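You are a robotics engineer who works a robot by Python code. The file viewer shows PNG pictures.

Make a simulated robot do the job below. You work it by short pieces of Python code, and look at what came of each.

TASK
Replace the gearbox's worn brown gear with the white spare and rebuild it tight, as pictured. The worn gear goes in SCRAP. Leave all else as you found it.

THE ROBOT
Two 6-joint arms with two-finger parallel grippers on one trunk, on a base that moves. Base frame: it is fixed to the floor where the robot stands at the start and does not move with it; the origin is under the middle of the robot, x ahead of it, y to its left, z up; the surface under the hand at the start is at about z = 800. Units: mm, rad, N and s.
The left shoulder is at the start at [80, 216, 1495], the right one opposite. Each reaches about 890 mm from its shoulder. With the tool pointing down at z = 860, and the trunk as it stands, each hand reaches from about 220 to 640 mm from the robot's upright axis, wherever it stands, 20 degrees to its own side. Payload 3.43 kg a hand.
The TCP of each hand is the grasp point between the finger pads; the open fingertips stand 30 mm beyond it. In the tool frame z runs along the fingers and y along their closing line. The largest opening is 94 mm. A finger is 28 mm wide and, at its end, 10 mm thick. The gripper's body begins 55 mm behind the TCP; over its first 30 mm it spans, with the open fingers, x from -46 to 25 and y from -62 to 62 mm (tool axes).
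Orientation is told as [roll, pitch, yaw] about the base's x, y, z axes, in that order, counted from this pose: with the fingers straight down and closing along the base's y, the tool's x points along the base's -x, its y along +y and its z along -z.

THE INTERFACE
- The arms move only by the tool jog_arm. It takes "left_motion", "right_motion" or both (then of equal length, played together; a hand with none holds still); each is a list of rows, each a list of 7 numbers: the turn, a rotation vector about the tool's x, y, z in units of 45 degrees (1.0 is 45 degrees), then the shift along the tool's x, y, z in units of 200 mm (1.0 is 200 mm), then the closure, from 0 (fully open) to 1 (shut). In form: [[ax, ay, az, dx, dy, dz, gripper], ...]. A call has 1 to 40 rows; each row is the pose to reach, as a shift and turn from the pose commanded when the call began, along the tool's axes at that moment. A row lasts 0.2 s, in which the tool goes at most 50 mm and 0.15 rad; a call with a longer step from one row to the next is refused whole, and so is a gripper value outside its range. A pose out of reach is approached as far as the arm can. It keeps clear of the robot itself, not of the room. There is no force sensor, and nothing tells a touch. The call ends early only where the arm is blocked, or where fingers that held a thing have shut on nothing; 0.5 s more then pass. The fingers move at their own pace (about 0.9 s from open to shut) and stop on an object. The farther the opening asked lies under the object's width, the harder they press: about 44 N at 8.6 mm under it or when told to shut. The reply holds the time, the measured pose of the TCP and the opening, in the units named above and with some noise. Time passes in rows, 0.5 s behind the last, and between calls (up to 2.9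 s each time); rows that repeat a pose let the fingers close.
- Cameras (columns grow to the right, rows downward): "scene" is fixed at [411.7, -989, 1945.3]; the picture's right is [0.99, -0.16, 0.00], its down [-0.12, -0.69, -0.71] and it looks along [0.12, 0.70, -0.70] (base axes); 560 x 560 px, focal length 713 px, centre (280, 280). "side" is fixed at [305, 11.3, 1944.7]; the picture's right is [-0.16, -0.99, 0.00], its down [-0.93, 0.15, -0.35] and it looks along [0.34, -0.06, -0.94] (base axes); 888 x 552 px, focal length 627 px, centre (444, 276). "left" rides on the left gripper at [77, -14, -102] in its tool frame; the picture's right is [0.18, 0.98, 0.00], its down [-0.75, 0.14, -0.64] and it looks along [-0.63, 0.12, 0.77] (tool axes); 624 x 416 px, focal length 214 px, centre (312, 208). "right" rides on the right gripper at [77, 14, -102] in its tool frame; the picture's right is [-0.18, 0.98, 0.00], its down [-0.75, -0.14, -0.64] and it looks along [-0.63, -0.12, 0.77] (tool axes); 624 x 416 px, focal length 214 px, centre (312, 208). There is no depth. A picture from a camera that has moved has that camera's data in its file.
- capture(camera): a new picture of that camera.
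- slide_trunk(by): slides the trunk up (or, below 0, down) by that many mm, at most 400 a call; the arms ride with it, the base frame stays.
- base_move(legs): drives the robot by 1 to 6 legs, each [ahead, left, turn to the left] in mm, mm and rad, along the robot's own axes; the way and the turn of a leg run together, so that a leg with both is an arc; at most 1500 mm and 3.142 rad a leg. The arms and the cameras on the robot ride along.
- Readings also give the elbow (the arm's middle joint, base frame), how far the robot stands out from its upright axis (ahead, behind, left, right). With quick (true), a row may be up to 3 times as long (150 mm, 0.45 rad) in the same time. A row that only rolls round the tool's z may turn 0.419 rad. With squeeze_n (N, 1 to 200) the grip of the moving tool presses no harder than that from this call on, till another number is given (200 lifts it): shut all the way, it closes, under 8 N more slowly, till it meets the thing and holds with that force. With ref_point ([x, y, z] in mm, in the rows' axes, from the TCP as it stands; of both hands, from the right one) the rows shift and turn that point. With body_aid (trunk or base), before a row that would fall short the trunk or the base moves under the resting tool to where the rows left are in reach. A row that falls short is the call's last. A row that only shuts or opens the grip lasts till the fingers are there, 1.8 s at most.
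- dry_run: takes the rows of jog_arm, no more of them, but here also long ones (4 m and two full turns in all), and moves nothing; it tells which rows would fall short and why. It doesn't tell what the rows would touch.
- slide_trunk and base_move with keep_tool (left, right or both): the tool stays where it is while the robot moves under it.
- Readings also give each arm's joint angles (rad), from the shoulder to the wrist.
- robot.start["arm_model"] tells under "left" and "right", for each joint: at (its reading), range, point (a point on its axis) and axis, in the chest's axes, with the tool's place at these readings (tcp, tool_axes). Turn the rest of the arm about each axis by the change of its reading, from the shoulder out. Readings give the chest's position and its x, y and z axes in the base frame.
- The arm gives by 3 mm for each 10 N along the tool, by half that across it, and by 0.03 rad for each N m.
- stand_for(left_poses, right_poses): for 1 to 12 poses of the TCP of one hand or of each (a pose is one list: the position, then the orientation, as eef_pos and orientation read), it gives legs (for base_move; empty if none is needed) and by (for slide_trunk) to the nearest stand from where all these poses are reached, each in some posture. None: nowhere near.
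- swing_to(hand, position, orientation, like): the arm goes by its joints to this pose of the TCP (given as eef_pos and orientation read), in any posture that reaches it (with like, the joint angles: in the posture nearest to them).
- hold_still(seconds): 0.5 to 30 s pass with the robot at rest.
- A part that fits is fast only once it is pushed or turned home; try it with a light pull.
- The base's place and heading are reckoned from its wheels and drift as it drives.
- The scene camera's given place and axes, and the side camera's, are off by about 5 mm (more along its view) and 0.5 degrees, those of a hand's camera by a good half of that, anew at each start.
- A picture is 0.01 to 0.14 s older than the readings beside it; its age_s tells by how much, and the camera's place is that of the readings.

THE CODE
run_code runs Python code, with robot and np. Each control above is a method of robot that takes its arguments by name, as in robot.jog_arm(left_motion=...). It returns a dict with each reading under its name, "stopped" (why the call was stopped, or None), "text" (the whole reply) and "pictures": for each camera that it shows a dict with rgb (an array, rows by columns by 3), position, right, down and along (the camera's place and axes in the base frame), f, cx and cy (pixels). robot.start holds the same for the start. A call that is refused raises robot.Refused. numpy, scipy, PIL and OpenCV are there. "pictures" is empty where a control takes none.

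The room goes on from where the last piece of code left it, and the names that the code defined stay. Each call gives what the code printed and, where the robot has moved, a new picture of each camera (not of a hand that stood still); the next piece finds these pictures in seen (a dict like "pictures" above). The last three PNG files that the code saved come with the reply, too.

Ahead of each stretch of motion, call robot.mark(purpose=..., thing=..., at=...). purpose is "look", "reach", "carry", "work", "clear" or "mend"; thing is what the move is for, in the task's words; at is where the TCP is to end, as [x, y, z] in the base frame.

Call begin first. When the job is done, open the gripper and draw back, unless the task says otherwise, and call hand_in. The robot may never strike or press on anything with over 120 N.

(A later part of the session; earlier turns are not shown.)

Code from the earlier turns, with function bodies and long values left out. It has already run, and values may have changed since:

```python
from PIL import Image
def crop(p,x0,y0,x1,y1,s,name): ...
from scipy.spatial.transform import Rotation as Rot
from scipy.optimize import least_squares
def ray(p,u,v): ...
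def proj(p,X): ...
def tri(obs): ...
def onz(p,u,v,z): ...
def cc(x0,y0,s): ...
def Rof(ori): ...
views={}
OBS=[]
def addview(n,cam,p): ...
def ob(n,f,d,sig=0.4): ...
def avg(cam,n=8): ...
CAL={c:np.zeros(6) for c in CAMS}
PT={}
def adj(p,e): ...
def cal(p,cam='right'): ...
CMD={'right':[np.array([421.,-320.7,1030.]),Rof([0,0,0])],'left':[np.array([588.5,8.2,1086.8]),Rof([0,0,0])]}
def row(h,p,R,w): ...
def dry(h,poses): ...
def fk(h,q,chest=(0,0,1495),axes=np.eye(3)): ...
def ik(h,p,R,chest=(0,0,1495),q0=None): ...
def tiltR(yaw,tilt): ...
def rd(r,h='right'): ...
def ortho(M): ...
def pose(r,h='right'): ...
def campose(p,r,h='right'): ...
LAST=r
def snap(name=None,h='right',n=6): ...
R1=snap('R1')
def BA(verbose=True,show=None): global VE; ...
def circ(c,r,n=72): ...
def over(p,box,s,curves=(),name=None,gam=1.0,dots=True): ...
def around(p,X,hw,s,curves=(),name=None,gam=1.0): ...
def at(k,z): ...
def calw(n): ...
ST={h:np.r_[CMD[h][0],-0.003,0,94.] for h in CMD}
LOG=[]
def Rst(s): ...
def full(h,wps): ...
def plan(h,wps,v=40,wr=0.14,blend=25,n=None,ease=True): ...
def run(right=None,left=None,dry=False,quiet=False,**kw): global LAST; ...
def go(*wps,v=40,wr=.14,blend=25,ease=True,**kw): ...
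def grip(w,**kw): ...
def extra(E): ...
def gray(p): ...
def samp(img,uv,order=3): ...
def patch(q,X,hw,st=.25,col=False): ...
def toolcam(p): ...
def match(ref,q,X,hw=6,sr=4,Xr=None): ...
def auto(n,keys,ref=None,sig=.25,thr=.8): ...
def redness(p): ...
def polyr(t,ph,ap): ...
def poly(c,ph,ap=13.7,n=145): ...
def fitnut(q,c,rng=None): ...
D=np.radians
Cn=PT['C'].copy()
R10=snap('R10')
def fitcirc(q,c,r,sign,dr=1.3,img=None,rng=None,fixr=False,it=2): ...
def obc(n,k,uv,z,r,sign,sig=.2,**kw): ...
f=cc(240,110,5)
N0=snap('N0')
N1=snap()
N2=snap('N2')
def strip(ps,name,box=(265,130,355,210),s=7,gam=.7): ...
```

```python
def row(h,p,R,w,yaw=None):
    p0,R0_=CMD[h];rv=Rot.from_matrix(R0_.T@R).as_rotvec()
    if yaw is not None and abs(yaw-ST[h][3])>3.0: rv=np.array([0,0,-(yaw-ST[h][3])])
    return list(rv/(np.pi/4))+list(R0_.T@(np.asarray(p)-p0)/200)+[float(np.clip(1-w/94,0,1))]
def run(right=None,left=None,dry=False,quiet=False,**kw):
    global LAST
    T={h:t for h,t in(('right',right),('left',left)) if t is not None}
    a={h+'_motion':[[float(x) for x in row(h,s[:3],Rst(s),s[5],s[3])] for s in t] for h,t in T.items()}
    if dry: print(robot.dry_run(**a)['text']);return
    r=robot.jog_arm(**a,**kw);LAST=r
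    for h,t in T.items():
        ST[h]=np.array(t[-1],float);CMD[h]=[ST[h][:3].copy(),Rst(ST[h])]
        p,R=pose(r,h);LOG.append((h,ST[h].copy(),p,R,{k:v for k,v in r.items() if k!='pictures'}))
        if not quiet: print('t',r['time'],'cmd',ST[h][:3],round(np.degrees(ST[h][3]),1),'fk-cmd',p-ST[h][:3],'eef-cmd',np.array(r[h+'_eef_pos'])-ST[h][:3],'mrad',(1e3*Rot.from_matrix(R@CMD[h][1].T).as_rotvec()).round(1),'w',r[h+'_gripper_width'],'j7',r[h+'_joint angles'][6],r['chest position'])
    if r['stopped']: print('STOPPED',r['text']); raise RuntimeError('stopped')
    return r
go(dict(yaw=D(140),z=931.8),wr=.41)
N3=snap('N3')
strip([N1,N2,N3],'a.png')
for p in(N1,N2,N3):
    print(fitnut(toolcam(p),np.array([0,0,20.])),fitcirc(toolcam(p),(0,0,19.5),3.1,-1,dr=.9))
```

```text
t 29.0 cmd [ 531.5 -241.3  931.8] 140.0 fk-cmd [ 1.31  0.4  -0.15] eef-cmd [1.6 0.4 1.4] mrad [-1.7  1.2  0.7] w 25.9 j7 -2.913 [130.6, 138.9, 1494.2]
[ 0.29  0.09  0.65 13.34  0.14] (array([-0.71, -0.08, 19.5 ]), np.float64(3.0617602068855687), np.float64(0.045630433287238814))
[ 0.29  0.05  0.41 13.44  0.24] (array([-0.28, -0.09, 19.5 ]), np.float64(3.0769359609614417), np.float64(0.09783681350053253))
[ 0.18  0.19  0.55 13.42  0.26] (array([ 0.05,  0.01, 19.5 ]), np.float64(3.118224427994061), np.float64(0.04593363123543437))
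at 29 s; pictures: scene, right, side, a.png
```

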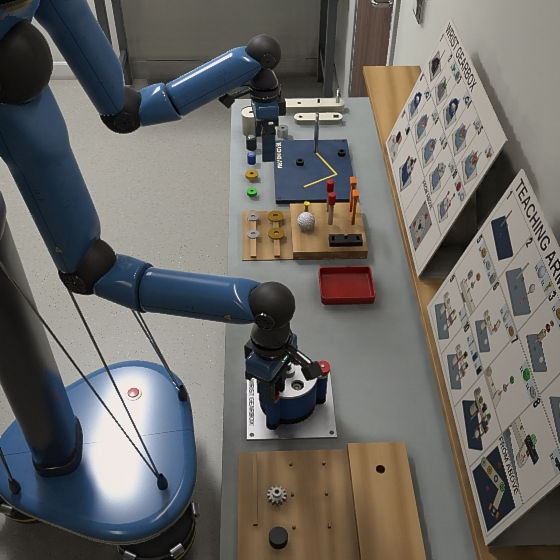

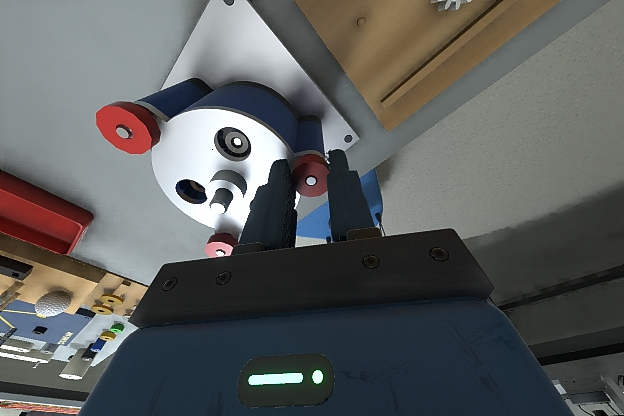

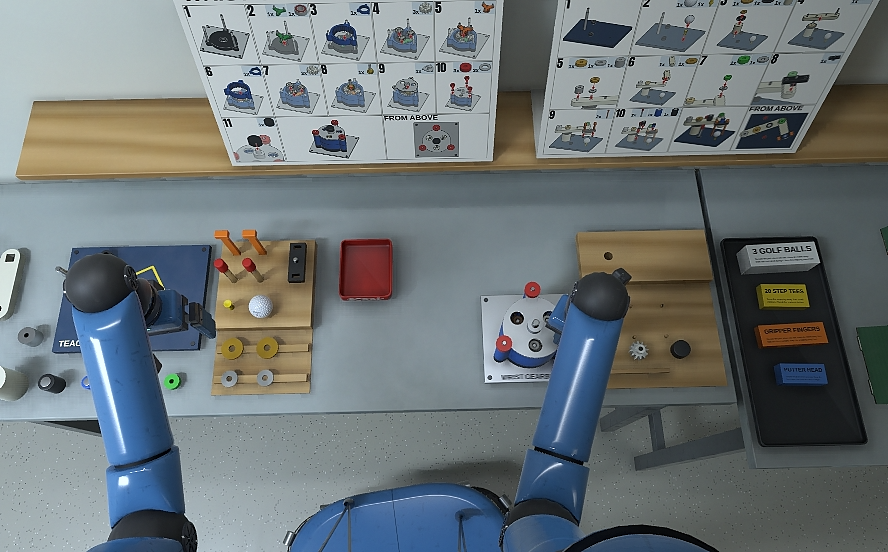

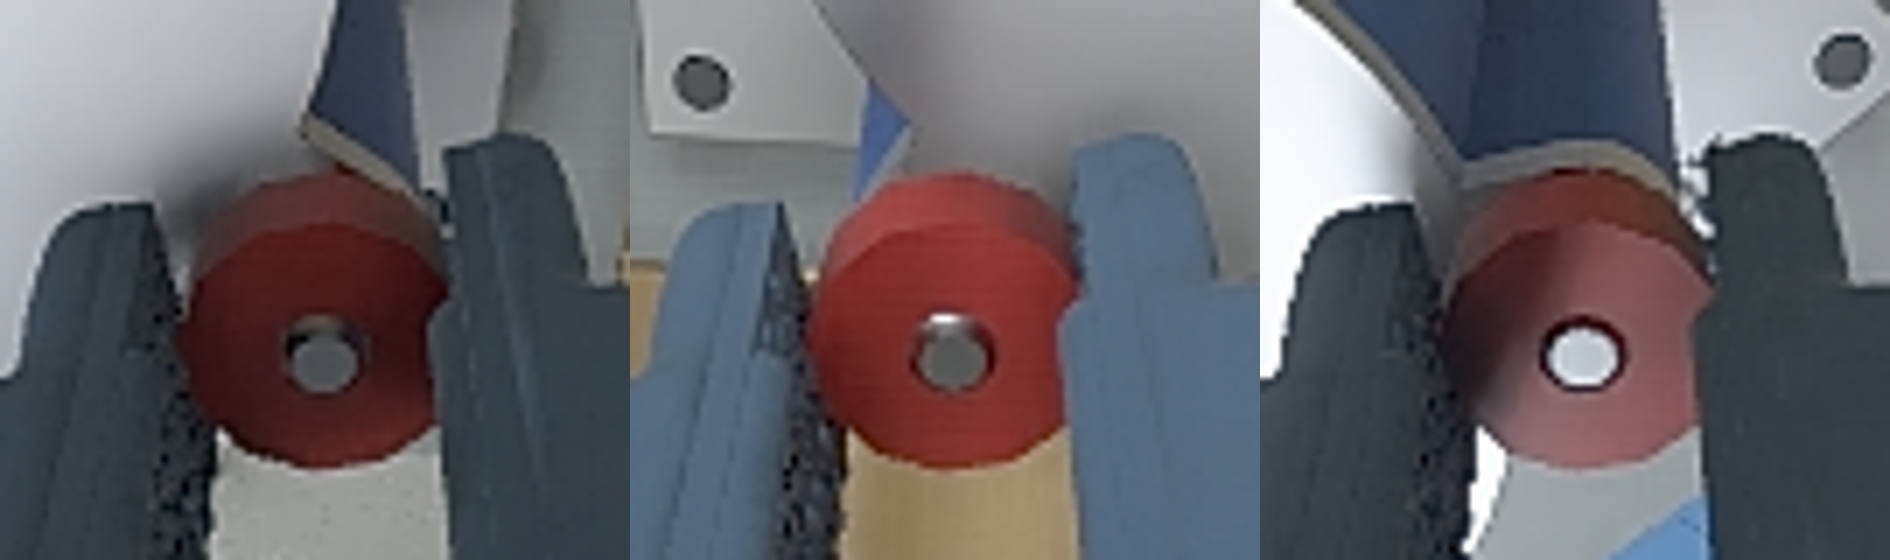

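```python
go(dict(z=935),v=3)
N4=snap()
def ns(p):
    T=toolcam(p);a=fitnut(T,np.array([0,0,20.]));print('nut',a)
ns(N4);print(fitcirc(toolcam(N4),(0,0,19.5),3.1,-1,dr=.9))
strip([N3,N4],'a.png')
```

```text
t 29.7 cmd [ 531.5 -241.3  935. ] 140.0 fk-cmd [-0.08  0.47 -3.  ] eef-cmd [ 1.6  0.3 -1.8] mrad [-1.3  1.6  2.6] w 25.9 j7 -2.913 [129.8, 137.8, 1494.3]
nut [ 0.13  0.19  2.58 13.4   0.23]
(array([ 0.04,  0.01, 19.5 ]), np.float64(3.117210353308128), np.float64(0.04733361056413221))
at 30 s; pictures: scene, side, a.png
```

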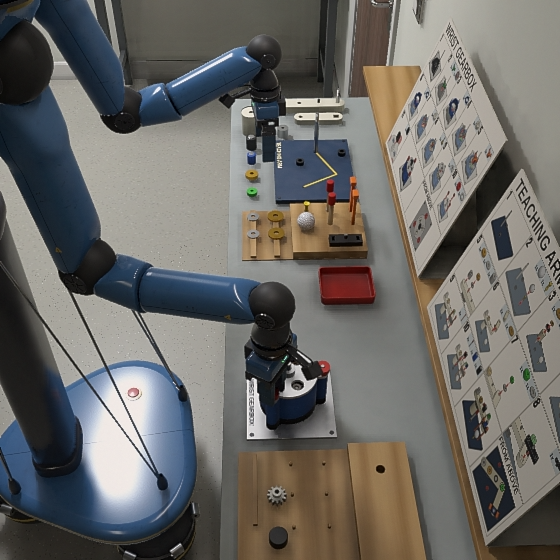

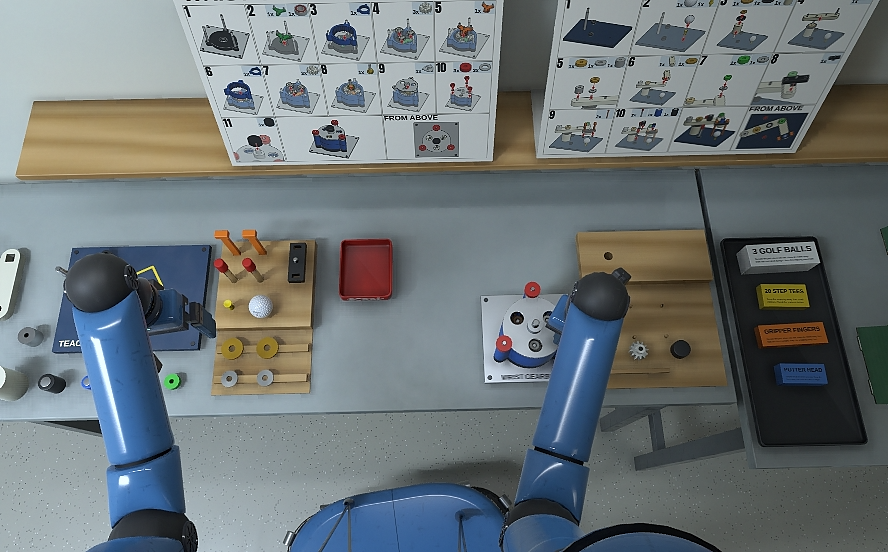

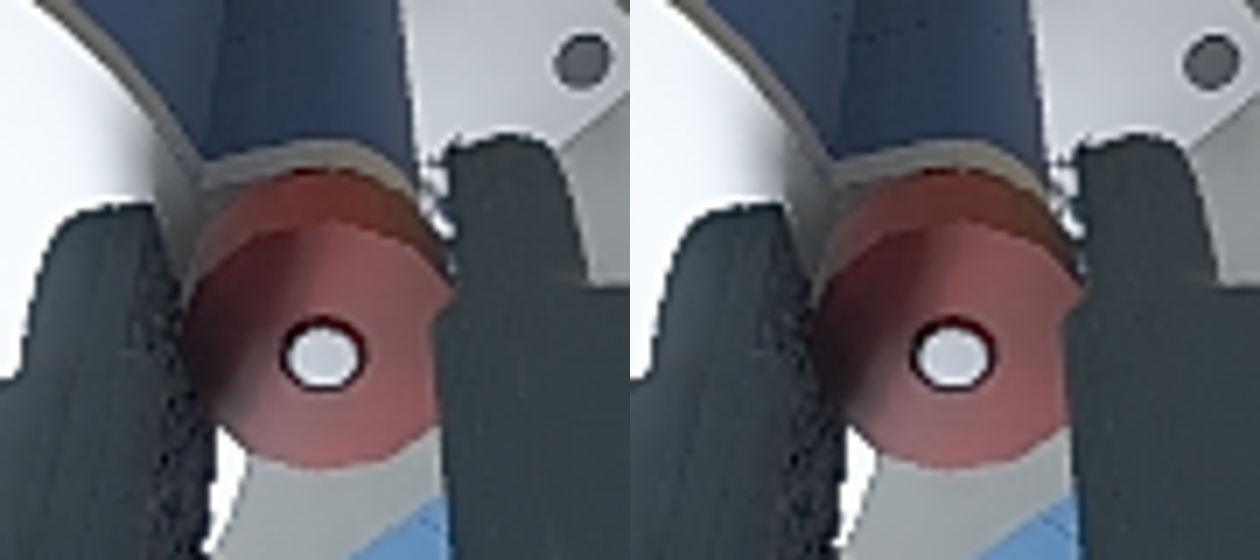

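```python
def seg(s0,v=40,wr=.41,**kw):
    keep=ST['right'].copy();ST['right']=np.array(s0,float);t=plan('right',[kw],v,wr);ST['right']=keep;return list(t)
def mod(s,**kw):
    s=np.array(s,float)
    for k,v in kw.items(): s['x y z yaw tilt w'.split().index(k)]=v
    return s
PITCH=1.25
def unstroke(z0,turned,bias=2.5,deg=330):
    s=ST['right'];y1=s[3];z=z0+PITCH*turned/360
    t=[mod(s,z=z)];t.append(mod(t[-1],w=36));t+=seg(t[-1],yaw=y1-D(deg));t.append(mod(t[-1],w=0))
    t+=seg(t[-1],yaw=y1,z=z+PITCH*deg/360+bias);run(t);return turned+deg
turned=unstroke(930.3,313)
N5=snap();ns(N5);print(fitcirc(toolcam(N5),(0.5,0,19.5),3.1,-1,dr=.9));strip([N4,N5],'a.png')
```

```text
t 38.5 cmd [ 531.5  -241.3   935.03] 140.0 fk-cmd [-0.46  0.28 -2.5 ] eef-cmd [ 0.2  -0.3  -2.53] mrad [ 0.5  0.4 -4.1] w 25.9 j7 -2.908 [129.4, 137.9, 1494.4]
nut [ 0.4   0.08  0.27 13.46  0.21]
(array([ 0.84,  0.12, 19.5 ]), np.float64(3.1293794408465474), np.float64(0.047665893654026625))
at 38 s; pictures: scene, side, a.png
```

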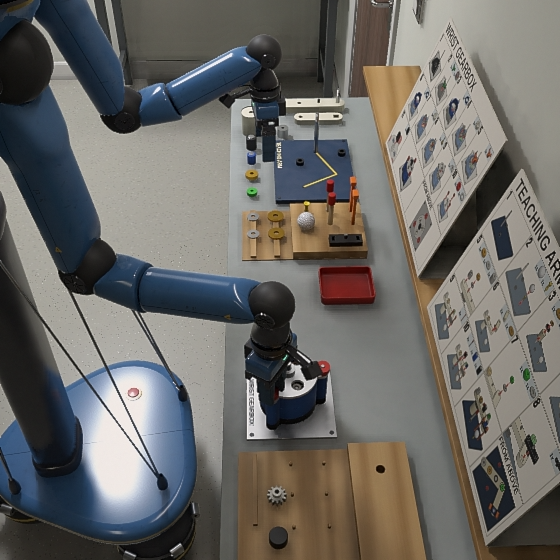

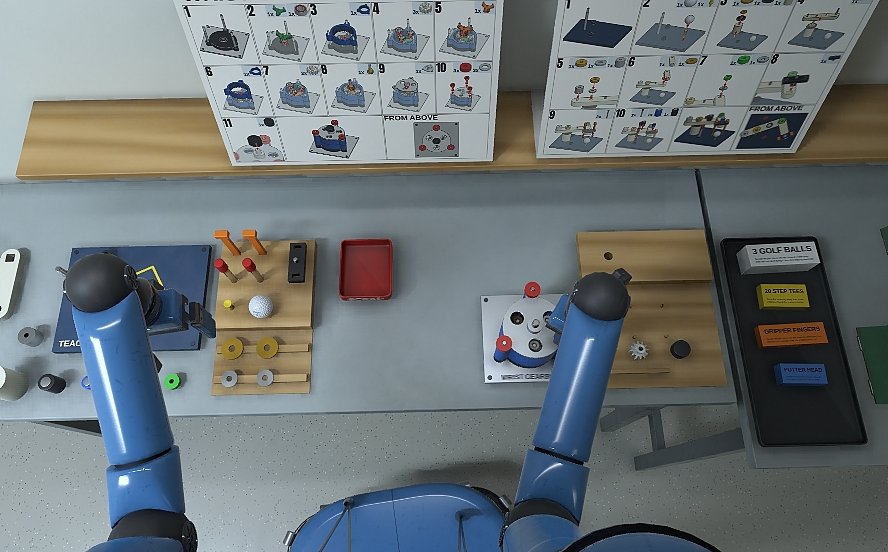

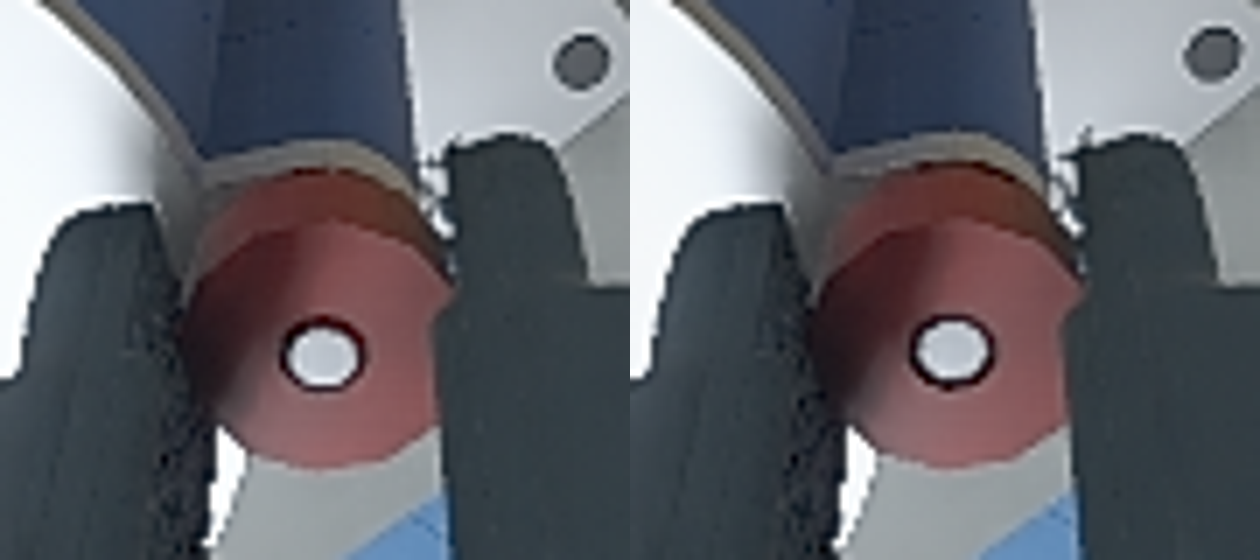

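```python
def dz(): return LOG[-1][2][2]-ST['right'][2]
ps=[]
for i in range(3):
    turned=unstroke(930.6,turned,bias=3);p=snap();ps.append(p);ns(p);print(turned)
    if dz()>-1.6: break
strip(ps,'a.png',s=6)
```

```text
t 47.4 cmd [ 531.5  -241.3   936.98] 140.0 fk-cmd [ 0.34  1.43 -3.45] eef-cmd [ 0.    1.   -4.58] mrad [6.4 2.1 5.6] w 25.9 j7 -2.92 [131.2, 138.9, 1494.8]
nut [ 0.33 -0.07 29.41 13.49  0.17]
973
t 56.3 cmd [ 531.5  -241.3   938.12] 140.0 fk-cmd [ 1.18  0.43 -3.15] eef-cmd [ 1.4   0.4  -1.92] mrad [-1.5  1.2  0.6] w 25.9 j7 -2.913 [131.2, 138.5, 1494.8]
nut [ 0.32 -0.06 28.88 13.51  0.21]
1303
t 65.2 cmd [ 531.5  -241.3   939.27] 140.0 fk-cmd [2.08 0.13 0.63] eef-cmd [0.9  1.   0.33] mrad [-1.9  0.9  3.6] w 25.9 j7 -2.916 [131.4, 138.7, 1494.9]
nut [ 0.54 -0.03 28.47 13.52  0.18]
1633
at 65 s; pictures: scene, right, side, a.png
```

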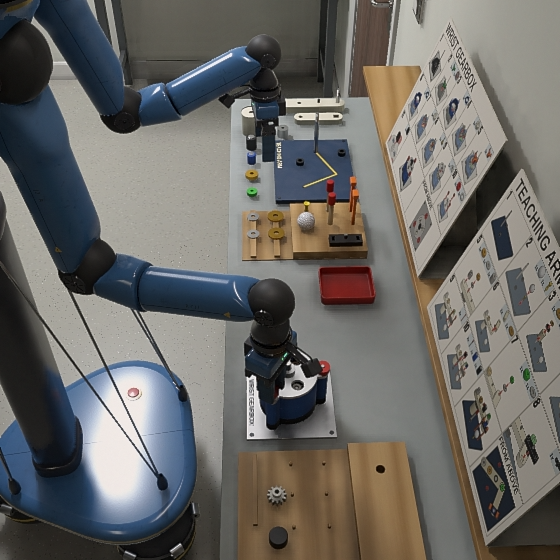

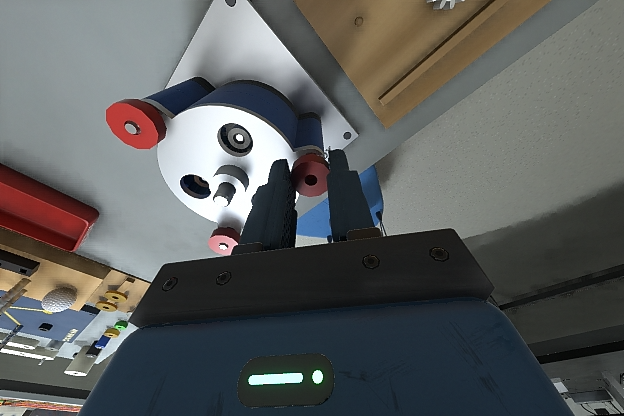

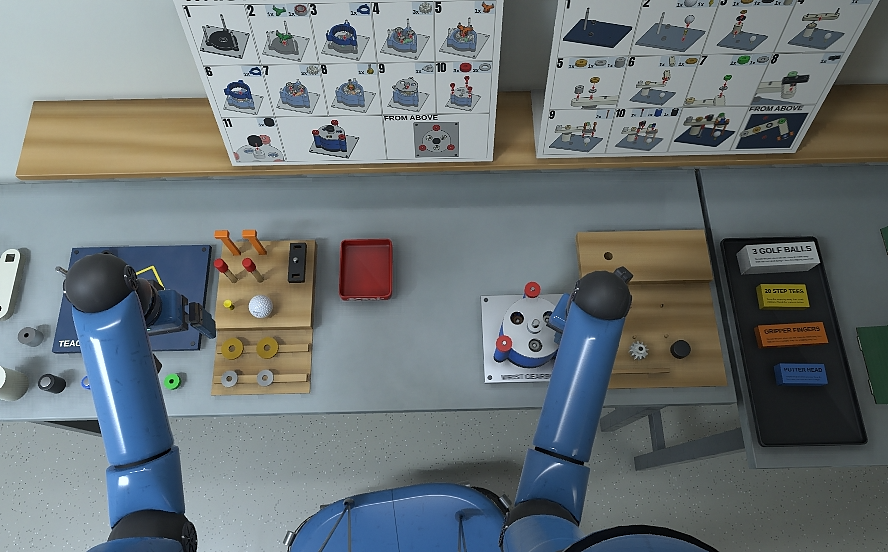

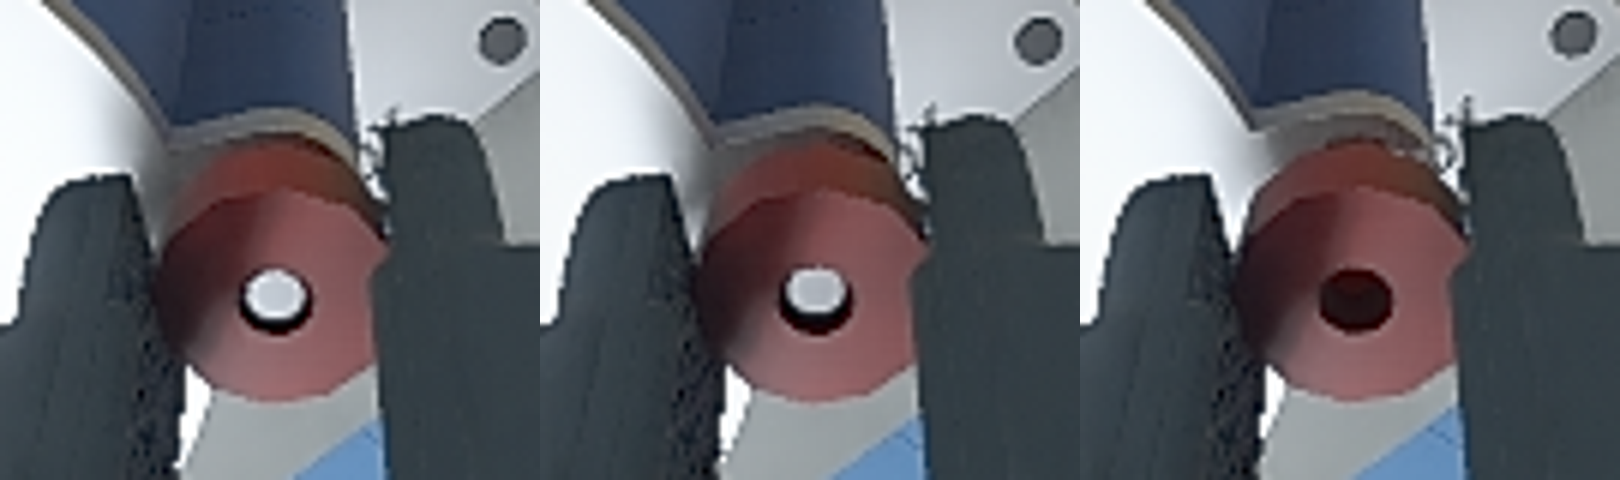

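```python
N6=ps[-1];addview('N6','right',N6)
robot.mark(purpose='carry',thing="gearbox's near right red nut",at=[563,-465,839])
go(dict(z=968),v=10)
N7=snap('N7');ns(N7)
over(N7,(255,100,355,200),12,[],'a.png',.7)
C3=avg('scene');crop(C3,245,350,315,420,14,'b.png')
```

```text
t 66.4 cmd [ 531.5 -241.3  968. ] 140.0 fk-cmd [ 2.42 -1.29 -0.39] eef-cmd [1.  0.2 0. ] mrad [-2.2  0.   0.4] w 25.9 j7 -2.916 [131.4, 138.6, 1494.9]
nut [ 0.51 -0.03  0.05 13.57  0.37]
a.png origin 255 100 scale 12
at 66 s; pictures: scene, right, side, a.png, b.png
```

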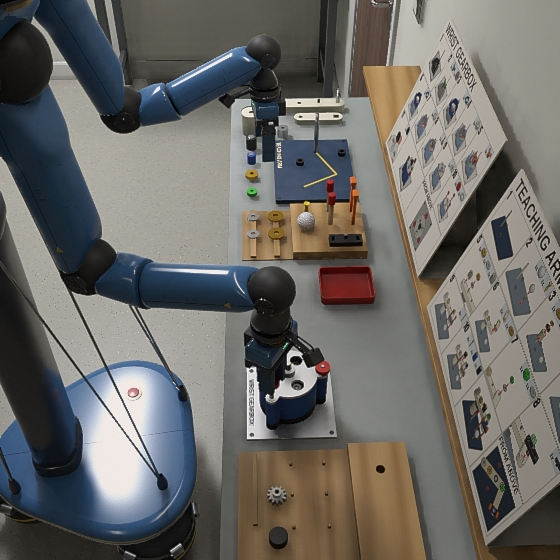

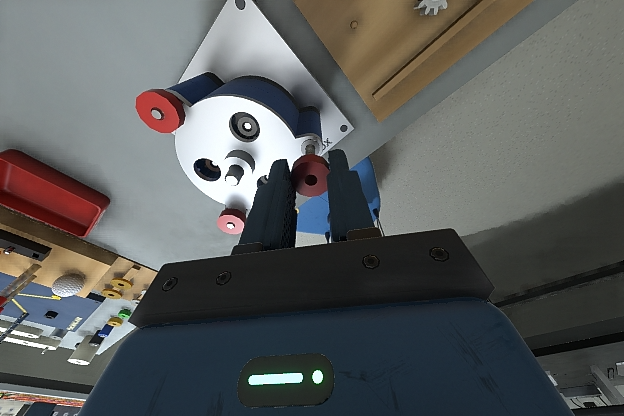

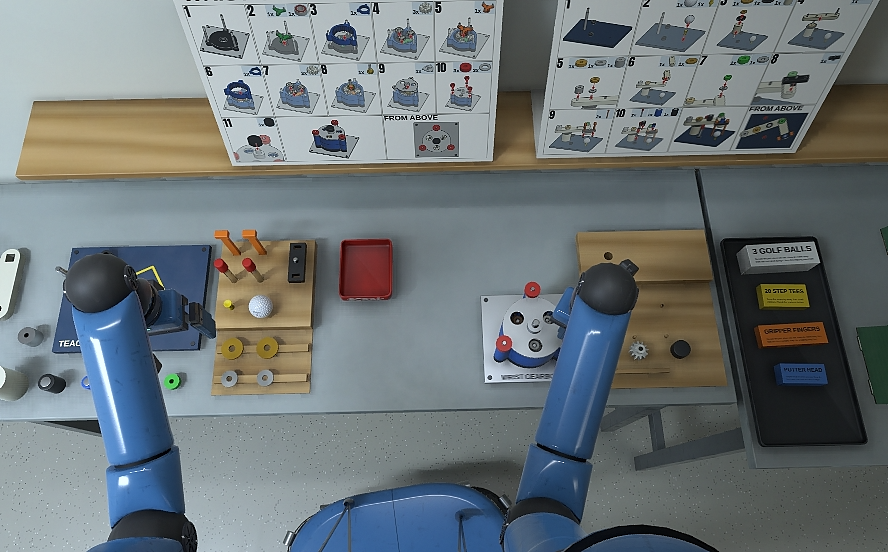

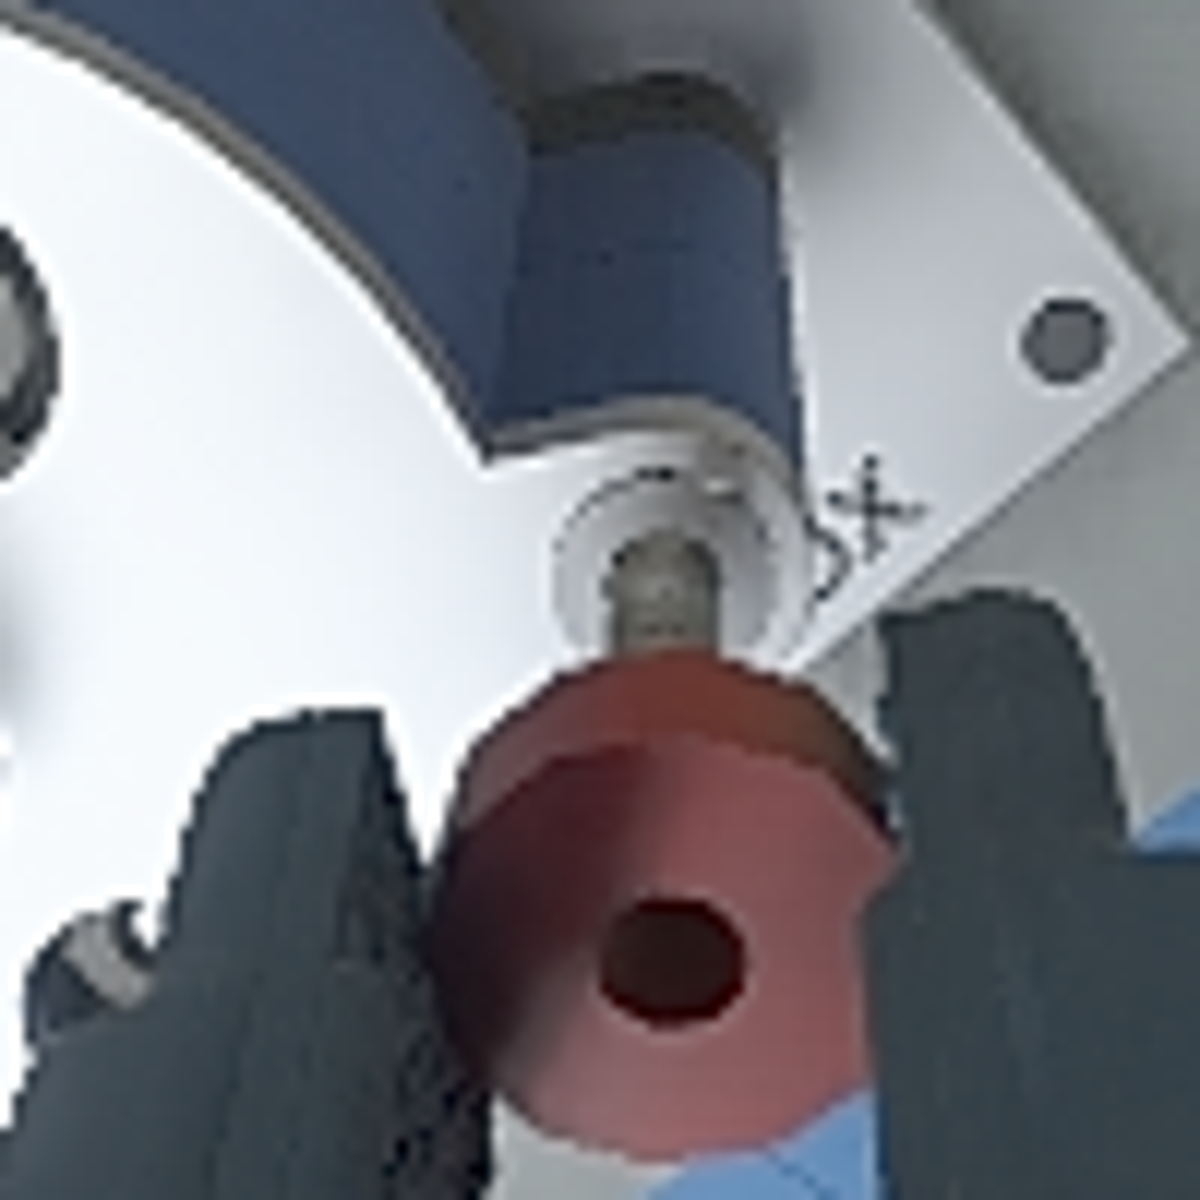

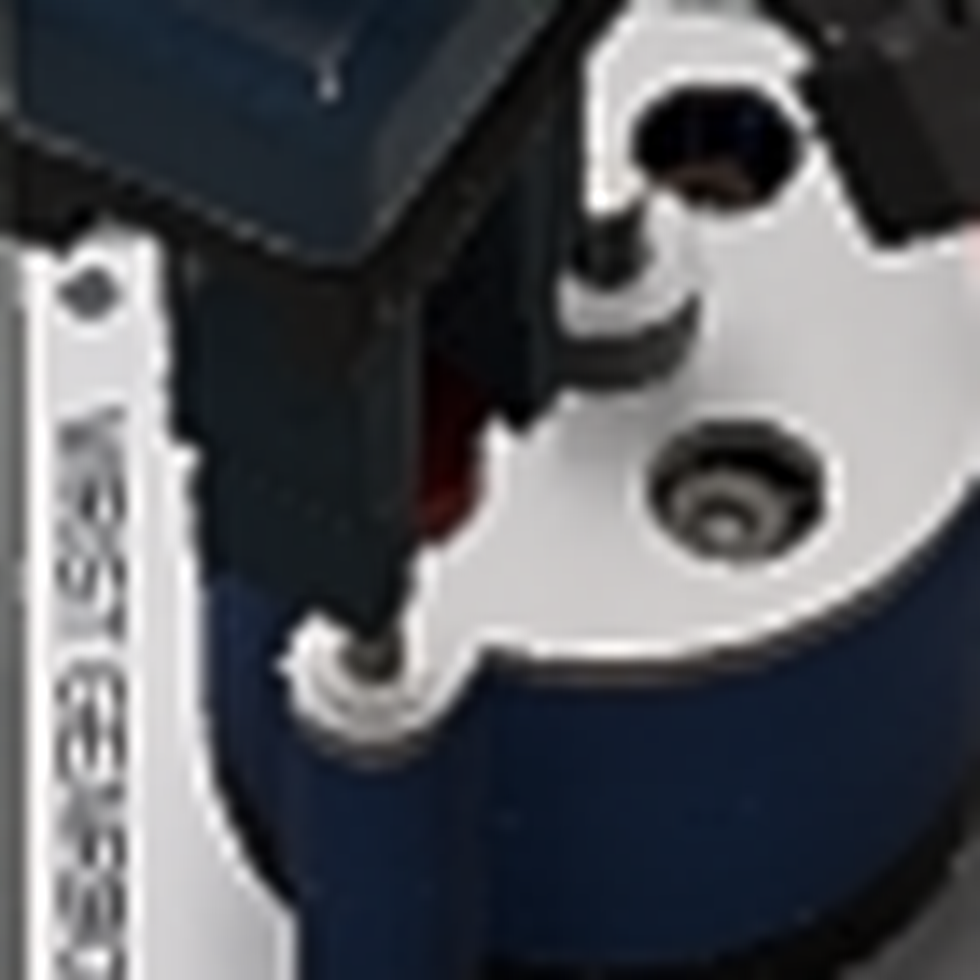

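```python
NP={'C':np.array([574.5,-386.]),'A':np.array([582.,-332]),'B':np.array([521.,-328])}
robot.mark(purpose='carry',thing="gearbox's near right red nut",at=[*NP['C'],840])
go(dict(p=(560,-340,960),yaw=D(70)),dict(p=(*NP['C'],880),yaw=D(0)),dict(z=843,yaw=D(-8)),blend=40,wr=.145)
N8=snap('N8')
go(dict(z=839.2),v=4)
N9=snap();ns(N8);ns(N9)
over(cal(N8),(150,0,560,220),4,[PT[k] for k in ['SP','p1','p2','p3','r1','r2','sFR','sNR']],'a.png',.9)
S3=avg('side');crop(S3,490,275,585,375,12,'b.png')
```

```text
t 70.9 cmd [ 574.5 -386.   843. ] -8.0 fk-cmd [ 2.92 -0.13  1.46] eef-cmd [ 0.9  0.2 -0.1] mrad [-3.9 -1.7  1.6] w 25.9 j7 -0.56 [131.5, 138.4, 1494.9]
t 71.8 cmd [ 574.5 -386.   839.2] -8.0 fk-cmd [2.54 0.17 1.23] eef-cmd [ 0.8  1.3 -0.7] mrad [-4.  -1.9  3.6] w 25.9 j7 -0.562 [131.3, 138.5, 1494.9]
nut [ 0.59 -0.05  1.36 13.54  0.29]
nut [ 0.75 -0.06 29.16 13.47  0.23]
a.png origin 150 0 scale 4
at 72 s; pictures: scene, right, side, a.png, b.png
```

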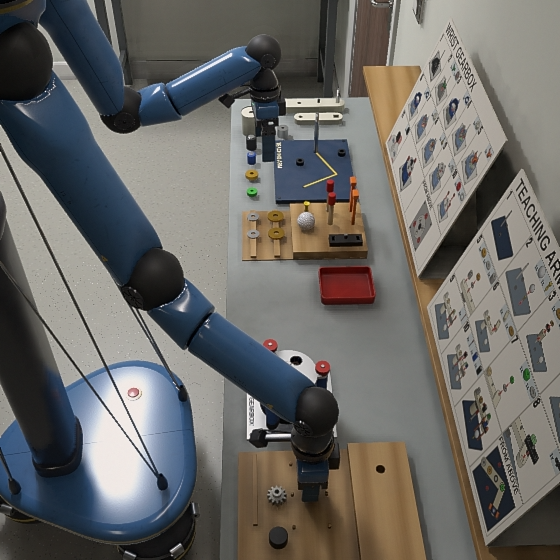

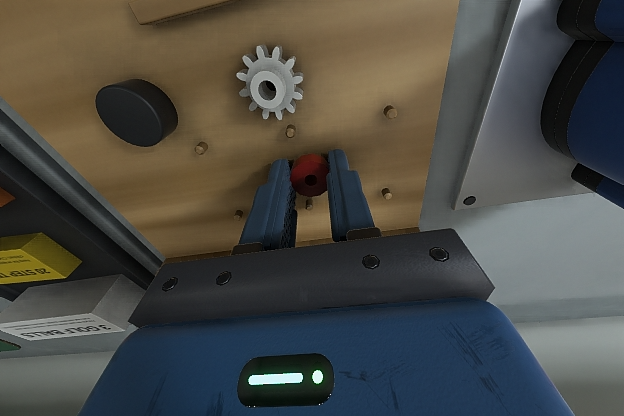

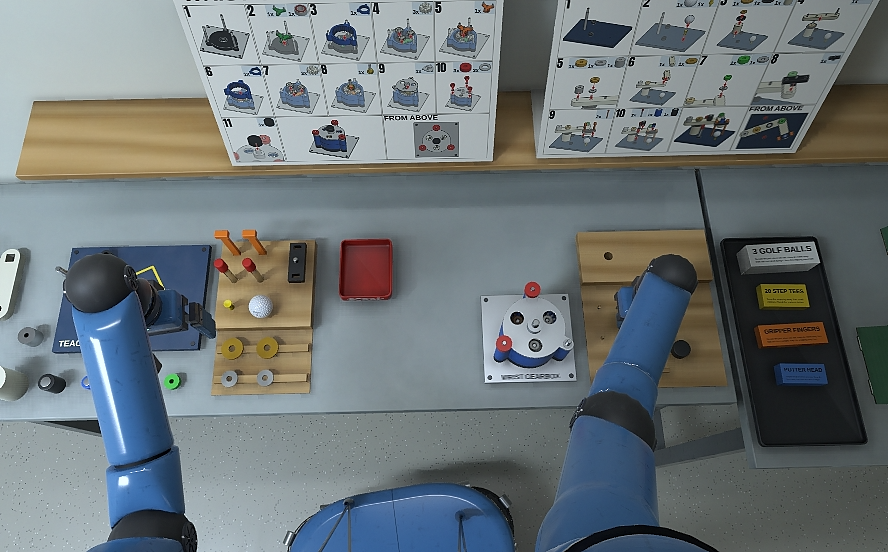

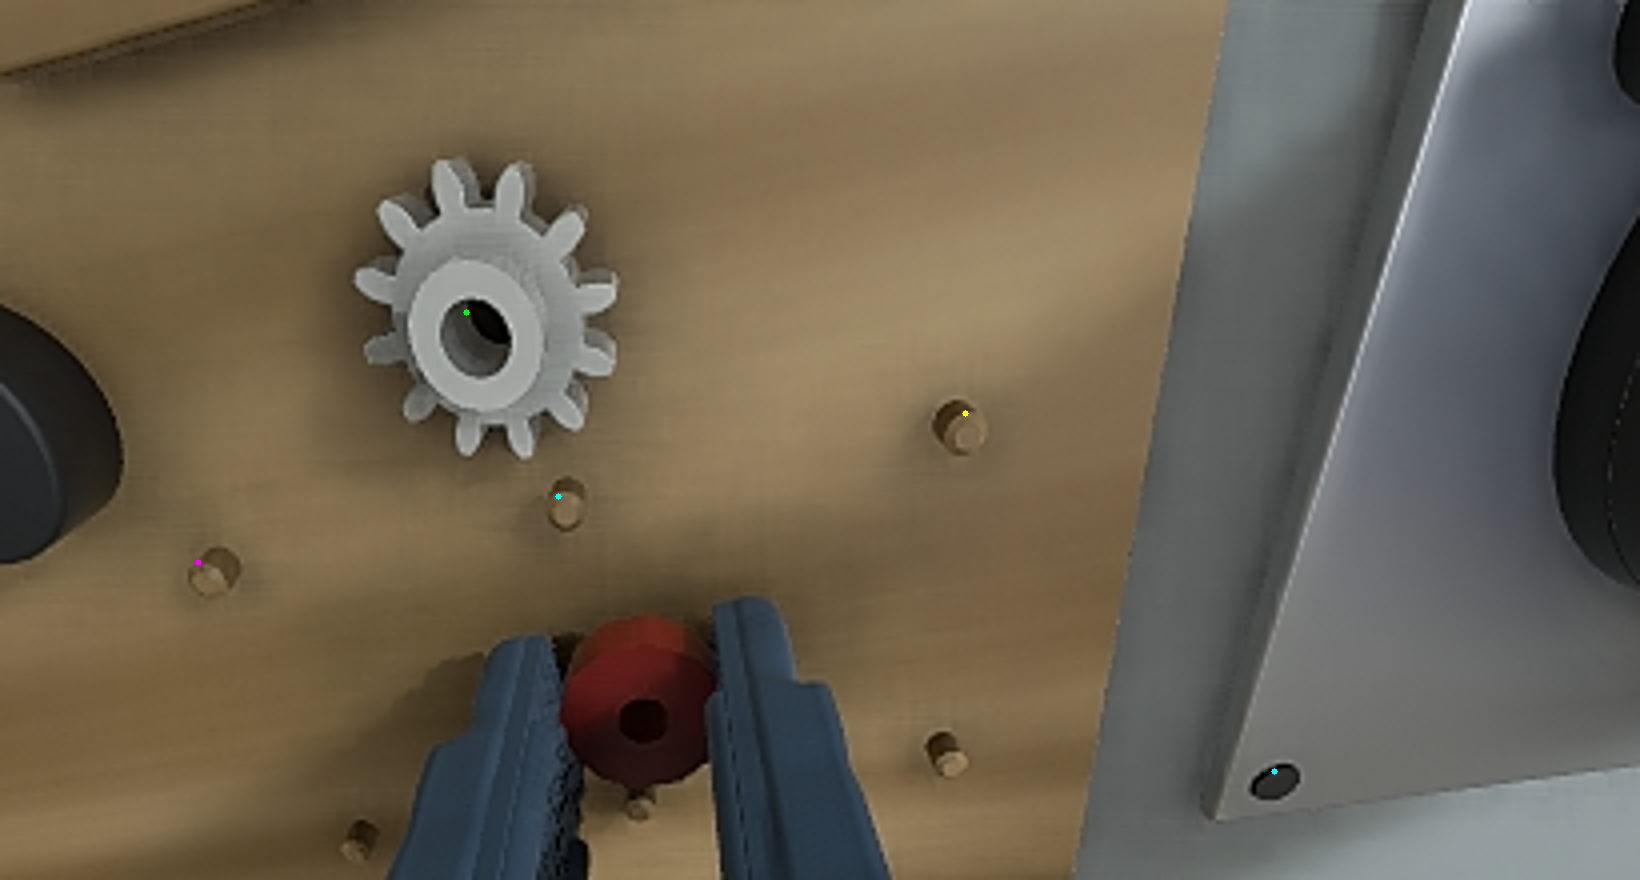

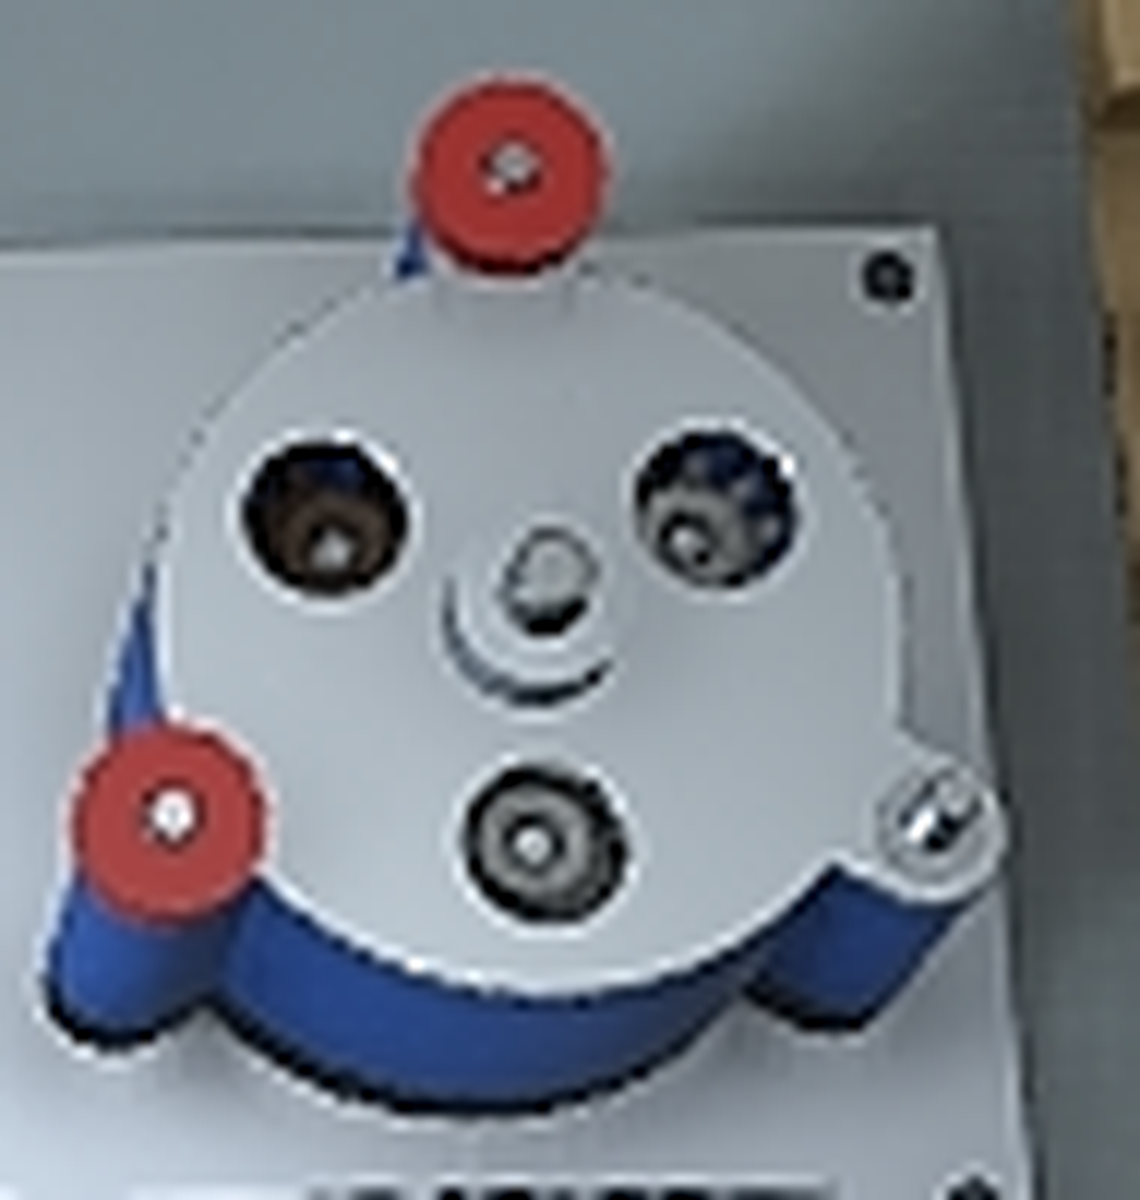

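```python
for L in LOG:
    if L[0]=='right': r=L[4];print(r['time'],r['robot x, y, heading'],r['chest position'],r['chest axes'][0],r['chest axes'][1][2],r['trunk travel left (down, up)'])
CH=np.array([129.3,138.4,1495.3]);CAX=[[1,-.0027,-.0002],[.0027,1,-.0001],[.0002,.0001,1]]
def pose(r,h='right'):
    p,R=fk(h,r[h+'_joint angles'],CH,CAX); return p,ortho(R)
for n,(cam,p) in list(views.items()):
    if cam=='right' and n not in('R0','R1'):
        L=[L for L in LOG if L[0]=='right' and np.allclose(L[2],p['tcp'])][0];views[n]=(cam,campose(p,L[4]))
views['R1']=('right',campose(R1,{'right_joint angles':[0.3,0.045,0,1.958,0,-2.005,-0.3],'right_gripper_width':94}))
f=cc(150,0,4)
obc('N8','SP',f(476,338),825,4.1,1,sig=.2);obc('N8','sFR',f(1276,781),806,4.5,1,sig=.2)
ob('N8',f,dict(p1=(966,436),p2=(566,512),p3=(208,579),p4=(952,764),p5=(640,809),p6=(355,849)),.35)
for n in['N2','N3','N6','N7']:
    q=cal(views[n][1])
    for k in ['sNR']+(['sFR'] if n=='N7' else []): obc(n,k,proj(q,PT[k]),806,4.5,1,dr=2,it=3) if k=='sNR' else None
    for k in (['wN','wR'] if n=='N2' else ['wR','wB']): obc(n,k,proj(q,PT[k]),893.7,12,1)
    obc(n,'A',proj(q,PT['A']),912,3.1,-1,dr=.9,it=3,sig=.3)
    obc(n,'pinN' if n=='N2' else 'pinR',proj(q,PT['pinN' if n=='N2' else 'pinR']),882,2.5,-1,dr=.9,it=3)
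BA(show=['A','B','C','K','wN','wB','wR','SP','tNL','pinB','pinR','pinN','p1','p2']);print(extra(CAL)*.4,extra.d)
```

```text
6.2 [128.8, 139.4, -0.002] [129.2, 138.6, 1495.3] [1.0, -0.0027, -0.0002] -0.0001 [-826.0, 14.0]
7.4 [128.8, 139.4, -0.002] [129.2, 138.5, 1495.3] [1.0, -0.0027, -0.0002] 0.0 [-826.0, 14.0]
8.4 [128.8, 139.4, -0.002] [129.3, 138.4, 1495.3] [1.0, -0.0027, -0.0003] 0.0001 [-826.0, 14.0]
9.7 [128.8, 139.4, -0.002] [129.6, 138.3, 1495.3] [1.0, -0.0027, -0.0005] 0.0001 [-826.0, 14.0]
10.9 [128.8, 139.4, -0.002] [129.2, 138.5, 1495.3] [1.0, -0.0027, -0.0002] 0.0 [-826.0, 14.0]
12.0 [128.8, 139.4, -0.002] [129.3, 138.5, 1495.3] [1.0, -0.0027, -0.0002] 0.0 [-826.0, 14.0]
15.4 [128.8, 139.4, -0.002] [129.2, 138.3, 1495.3] [1.0, -0.0027, -0.0002] 0.0001 [-826.0, 14.0]
16.3 [128.8, 139.4, -0.002] [129.3, 138.2, 1495.3] [1.0, -0.0027, -0.0002] 0.0002 [-826.0, 14.0]
17.3 [128.8, 139.4, -0.002] [129.2, 138.4, 1495.3] [1.0, -0.0027, -0.0002] 0.0001 [-826.0, 14.0]
22.3 [128.8, 139.4, -0.002] [129.3, 138.3, 1495.3] [1.0, -0.0027, -0.0002] 0.0001 [-826.0, 14.0]
23.3 [128.8, 139.4, -0.002] [129.2, 138.5, 1495.3] [1.0, -0.0027, -0.0002] 0.0 [-826.0, 14.0]
24.3 [128.8, 139.4, 0.0] [129.2, 138.9, 1495.3] [1.0, -0.0026, -0.0002] -0.0002 [-826.0, 14.0]
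26.3 [128.8, 139.4, -0.002] [129.3, 139.0, 1494.8] [1.0, -0.0027, -0.0001] -0.0005 [-826.0, 14.0]
29.0 [128.8, 139.4, 0.0] [130.6, 138.9, 1494.2] [1.0, -0.0026, -0.0005] 0.0001 [-826.0, 14.0]
29.7 [128.8, 139.4, -0.002] [129.8, 137.8, 1494.3] [1.0, -0.0027, -0.0009] 0.0005 [-826.0, 14.0]
38.5 [128.8, 139.4, -0.002] [129.4, 137.9, 1494.4] [1.0, -0.0027, -0.0006] 0.0005 [-826.0, 14.0]
47.4 [128.8, 139.4, -0.002] [131.2, 138.9, 1494.8] [1.0, -0.0027, -0.001] 0.0002 [-826.0, 14.0]
56.3 [128.8, 139.4, -0.002] [131.2, 138.5, 1494.8] [1.0, -0.0027, -0.0005] 0.0003 [-826.0, 14.0]
65.2 [128.8, 139.4, -0.002] [131.4, 138.7, 1494.9] [1.0, -0.0027, -0.0002] -0.0001 [-826.0, 14.0]
66.4 [128.8, 139.4, -0.002] [131.4, 138.6, 1494.9] [1.0, -0.0027, -0.0002] 0.0 [-826.0, 14.0]
70.9 [128.8, 139.4, -0.002] [131.5, 138.4, 1494.9] [1.0, -0.0027, -0.0003] 0.0001 [-826.0, 14.0]
71.8 [128.8, 139.4, -0.002] [131.3, 138.5, 1494.9] [1.0, -0.0027, -0.0001] 0.0 [-826.0, 14.0]
N8 SP [0.01 0.38] 4.3 0.05
N8 sFR [-0.1   0.37] 4.59 0.15
N2 sNR [0.51 0.49] 4.43 0.1
N2 wN [-0.5  -0.76] 11.5 0.09
N2 wR [0.5  0.23] 12.13 0.1
N2 A [ 2.01 -1.05] 3.05 0.05
N2 pinN [-1.07 -0.01] 2.53 0.05
N3 sNR [ 0.1  -0.57] 4.43 0.1
N3 wR [-0.99  0.  ] 12.2 0.06
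N3 wB [-0.39  0.26] 12.02 0.09
N3 A [-2.69  0.35] 3.07 0.06
N3 pinR [-0.49 -0.55] 2.65 0.06
N6 sNR [ 0.14 -1.03] 4.38 0.06
N6 wR [-1.24  0.43] 12.18 0.1
N6 wB [0.03 0.81] 12.03 0.12
N6 A [-1.17 -0.26] 2.98 0.32
N6 pinR [-0.78 -0.05] 2.66 0.1
N7 sNR [ 0.06 -0.57] 4.38 0.06
N7 wR [-0.81 -0.64] 12.19 0.09
N7 wB [-0.75 -0.57] 12.03 0.09
N7 A [-2.45 -1.01] 3.06 0.05
N7 pinR [-0.56 -0.89] 2.69 0.1
odo [ 2.68  3.15 -0.81]
side [-1.04  0.57 -4.68] [-0.01 -0.08  0.18] +- [2.96 3.11 3.1 ] [0.16 0.16 0.15]
scene [ 0.23  0.06 -2.82] [-0.22  0.54  0.11] +- [3.94 4.03 2.91] [0.17 0.17 0.15]
right [ 1.17 -0.82  3.04] [-0.15 -0.07  0.15] +- [0.19 0.48 0.63] [0.07 0.06 0.06]
left [-2.02 -1.44 -0.75] [ 0.19  0.12 -0.15] +- [1.17 1.4  1.43] [0.19 0.16 0.17]
A [ 633.63 -199.11  911.76] [0.25 0.18 0.76]
B [ 546.25 -131.39  912.39] [0.2  0.23 0.77]
C [ 530.92 -240.82  912.09] [0.15 0.18 0.79]
K [ 569.98 -190.41  927.34] [0.38 0.25 1.01]
SP [ 515.54 -387.69  825.21] [0.24 0.22 0.82]
p1 [ 551.14 -328.65  810.75] [0.26 0.24 0.86]
p2 [ 543.09 -388.37  810.71] [0.3  0.25 0.88]
pinB [ 588.51 -167.06  882.28] [0.2  0.19 0.79]
pinN [ 540.57 -186.56  882.54] [0.17 0.16 0.81]
pinR [ 581.51 -218.36  881.99] [0.15 0.17 0.79]
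tNL [ 461.71 -286.45  803.63] [0.24 0.43 1.17]
wB [ 590.26 -164.35  893.9 ] [0.2  0.25 0.8 ]
wN [ 537.5  -185.64  893.58] [0.16 0.16 0.79]
wR [ 582.63 -220.83  893.82] [0.15 0.15 0.76]
S0 rms 0.15  {}
C0 rms 0.18  {}
R0 rms 0.31 [-0.01  0.15 -0.19 -0.28  0.13 -0.07] {}
L0 rms 0.33 [-0.02 -0.02 -0.    0.08  0.05 -0.07] {'wN': [1.0, 0.3]}
R1 rms 0.15 [-0.02  0.45  0.08 -1.18 -0.15  0.08] {}
R2 rms 0.24 [ 0.07 -0.28  0.03  0.53  0.41  0.02] {}
R3 rms 0.24 [ 0.19  0.15 -0.47  0.04  0.23 -0.49] {}
R5 rms 0.12 [-0.23  0.34 -0.21 -0.46 -0.31 -0.16] {}
R7 rms 0.1 [ 0.08 -0.38  0.03  0.27  0.09 -0.17] {}
R8 rms 0.29 [ 0.14  0.37  0.1  -0.33  0.33 -0.02] {}
R10 rms 0.19 [-0.2  -0.06 -0.45  0.39  0.54 -0.28] {}
N2 rms 0.24 [ 0.23  0.06  0.34  0.43 -0.72  0.77] {}
N3 rms 0.26 [ 0.04 -0.2   0.31  0.04  0.08  0.36] {}
N6 rms 0.34 [ 0.17 -0.25 -0.06 -0.05 -0.41  0.84] {}
N7 rms 0.22 [ 0.15  0.09  0.41  0.05  0.54 -0.56] {}
N8 rms 0.14 [-0.06 -0.58 -0.04  0.47 -0.26  0.09] {}
[ 0.21 -0.08  0.33  0.41 -0.22  0.51 -0.19 -0.77 -1.   -0.24  0.1   0.29 -0.07  0.   -0.07  0.19 -0.07] [-0.18  0.72 -0.13]
at 72 s; pictures: none, as the robot has not moved
```

```python
PARK={'C':(ST['right'].copy(),pose(LAST)[0])}
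robot.mark(purpose='clear',thing="gearbox's near right red nut",at=[*NP['C'],870])
grip(38);p=snap();ns(p)
An=PT['A'].copy()
robot.mark(purpose='reach',thing="gearbox's far red nut",at=[An[0],An[1],930.5])
go(dict(z=875,yaw=D(-15)),dict(p=(605,-310,965),yaw=D(-90)),dict(p=(An[0],An[1],965),yaw=D(-168)),dict(z=945,yaw=D(-173)),blend=30,wr=.145)
A0=snap('A0');q=cal(A0)
print(fitnut(q,at('A',911.1)),A0['tcp'])
over(q,(200,60,420,220),6,[poly(at('A',911.1),D(7),13.5)],'a.png',.8)
```

```text
t 72.8 cmd [ 574.5 -386.   839.2] -8.0 fk-cmd [0.16 0.27 1.64] eef-cmd [ 1.3  1.1 -0.3] mrad [-2.8 -0.3  3.6] w 37.9 j7 -0.562 [131.5, 138.5, 1494.9]
nut [ 1.21  0.12 29.98 13.42  0.14]
t 77.7 cmd [ 633.63 -199.11  945.  ] -173.0 fk-cmd [-0.76  0.68  1.  ] eef-cmd [0.57 1.61 0.5 ] mrad [ 1.  -3.4 -3. ] w 37.9 j7 2.744 [131.6, 138.5, 1494.9]
[ 634.02 -199.5     8.06   13.4     0.15] [ 632.87 -198.42  946.  ]
a.png origin 200 60 scale 6
at 78 s; pictures: scene, right, side, a.png
```

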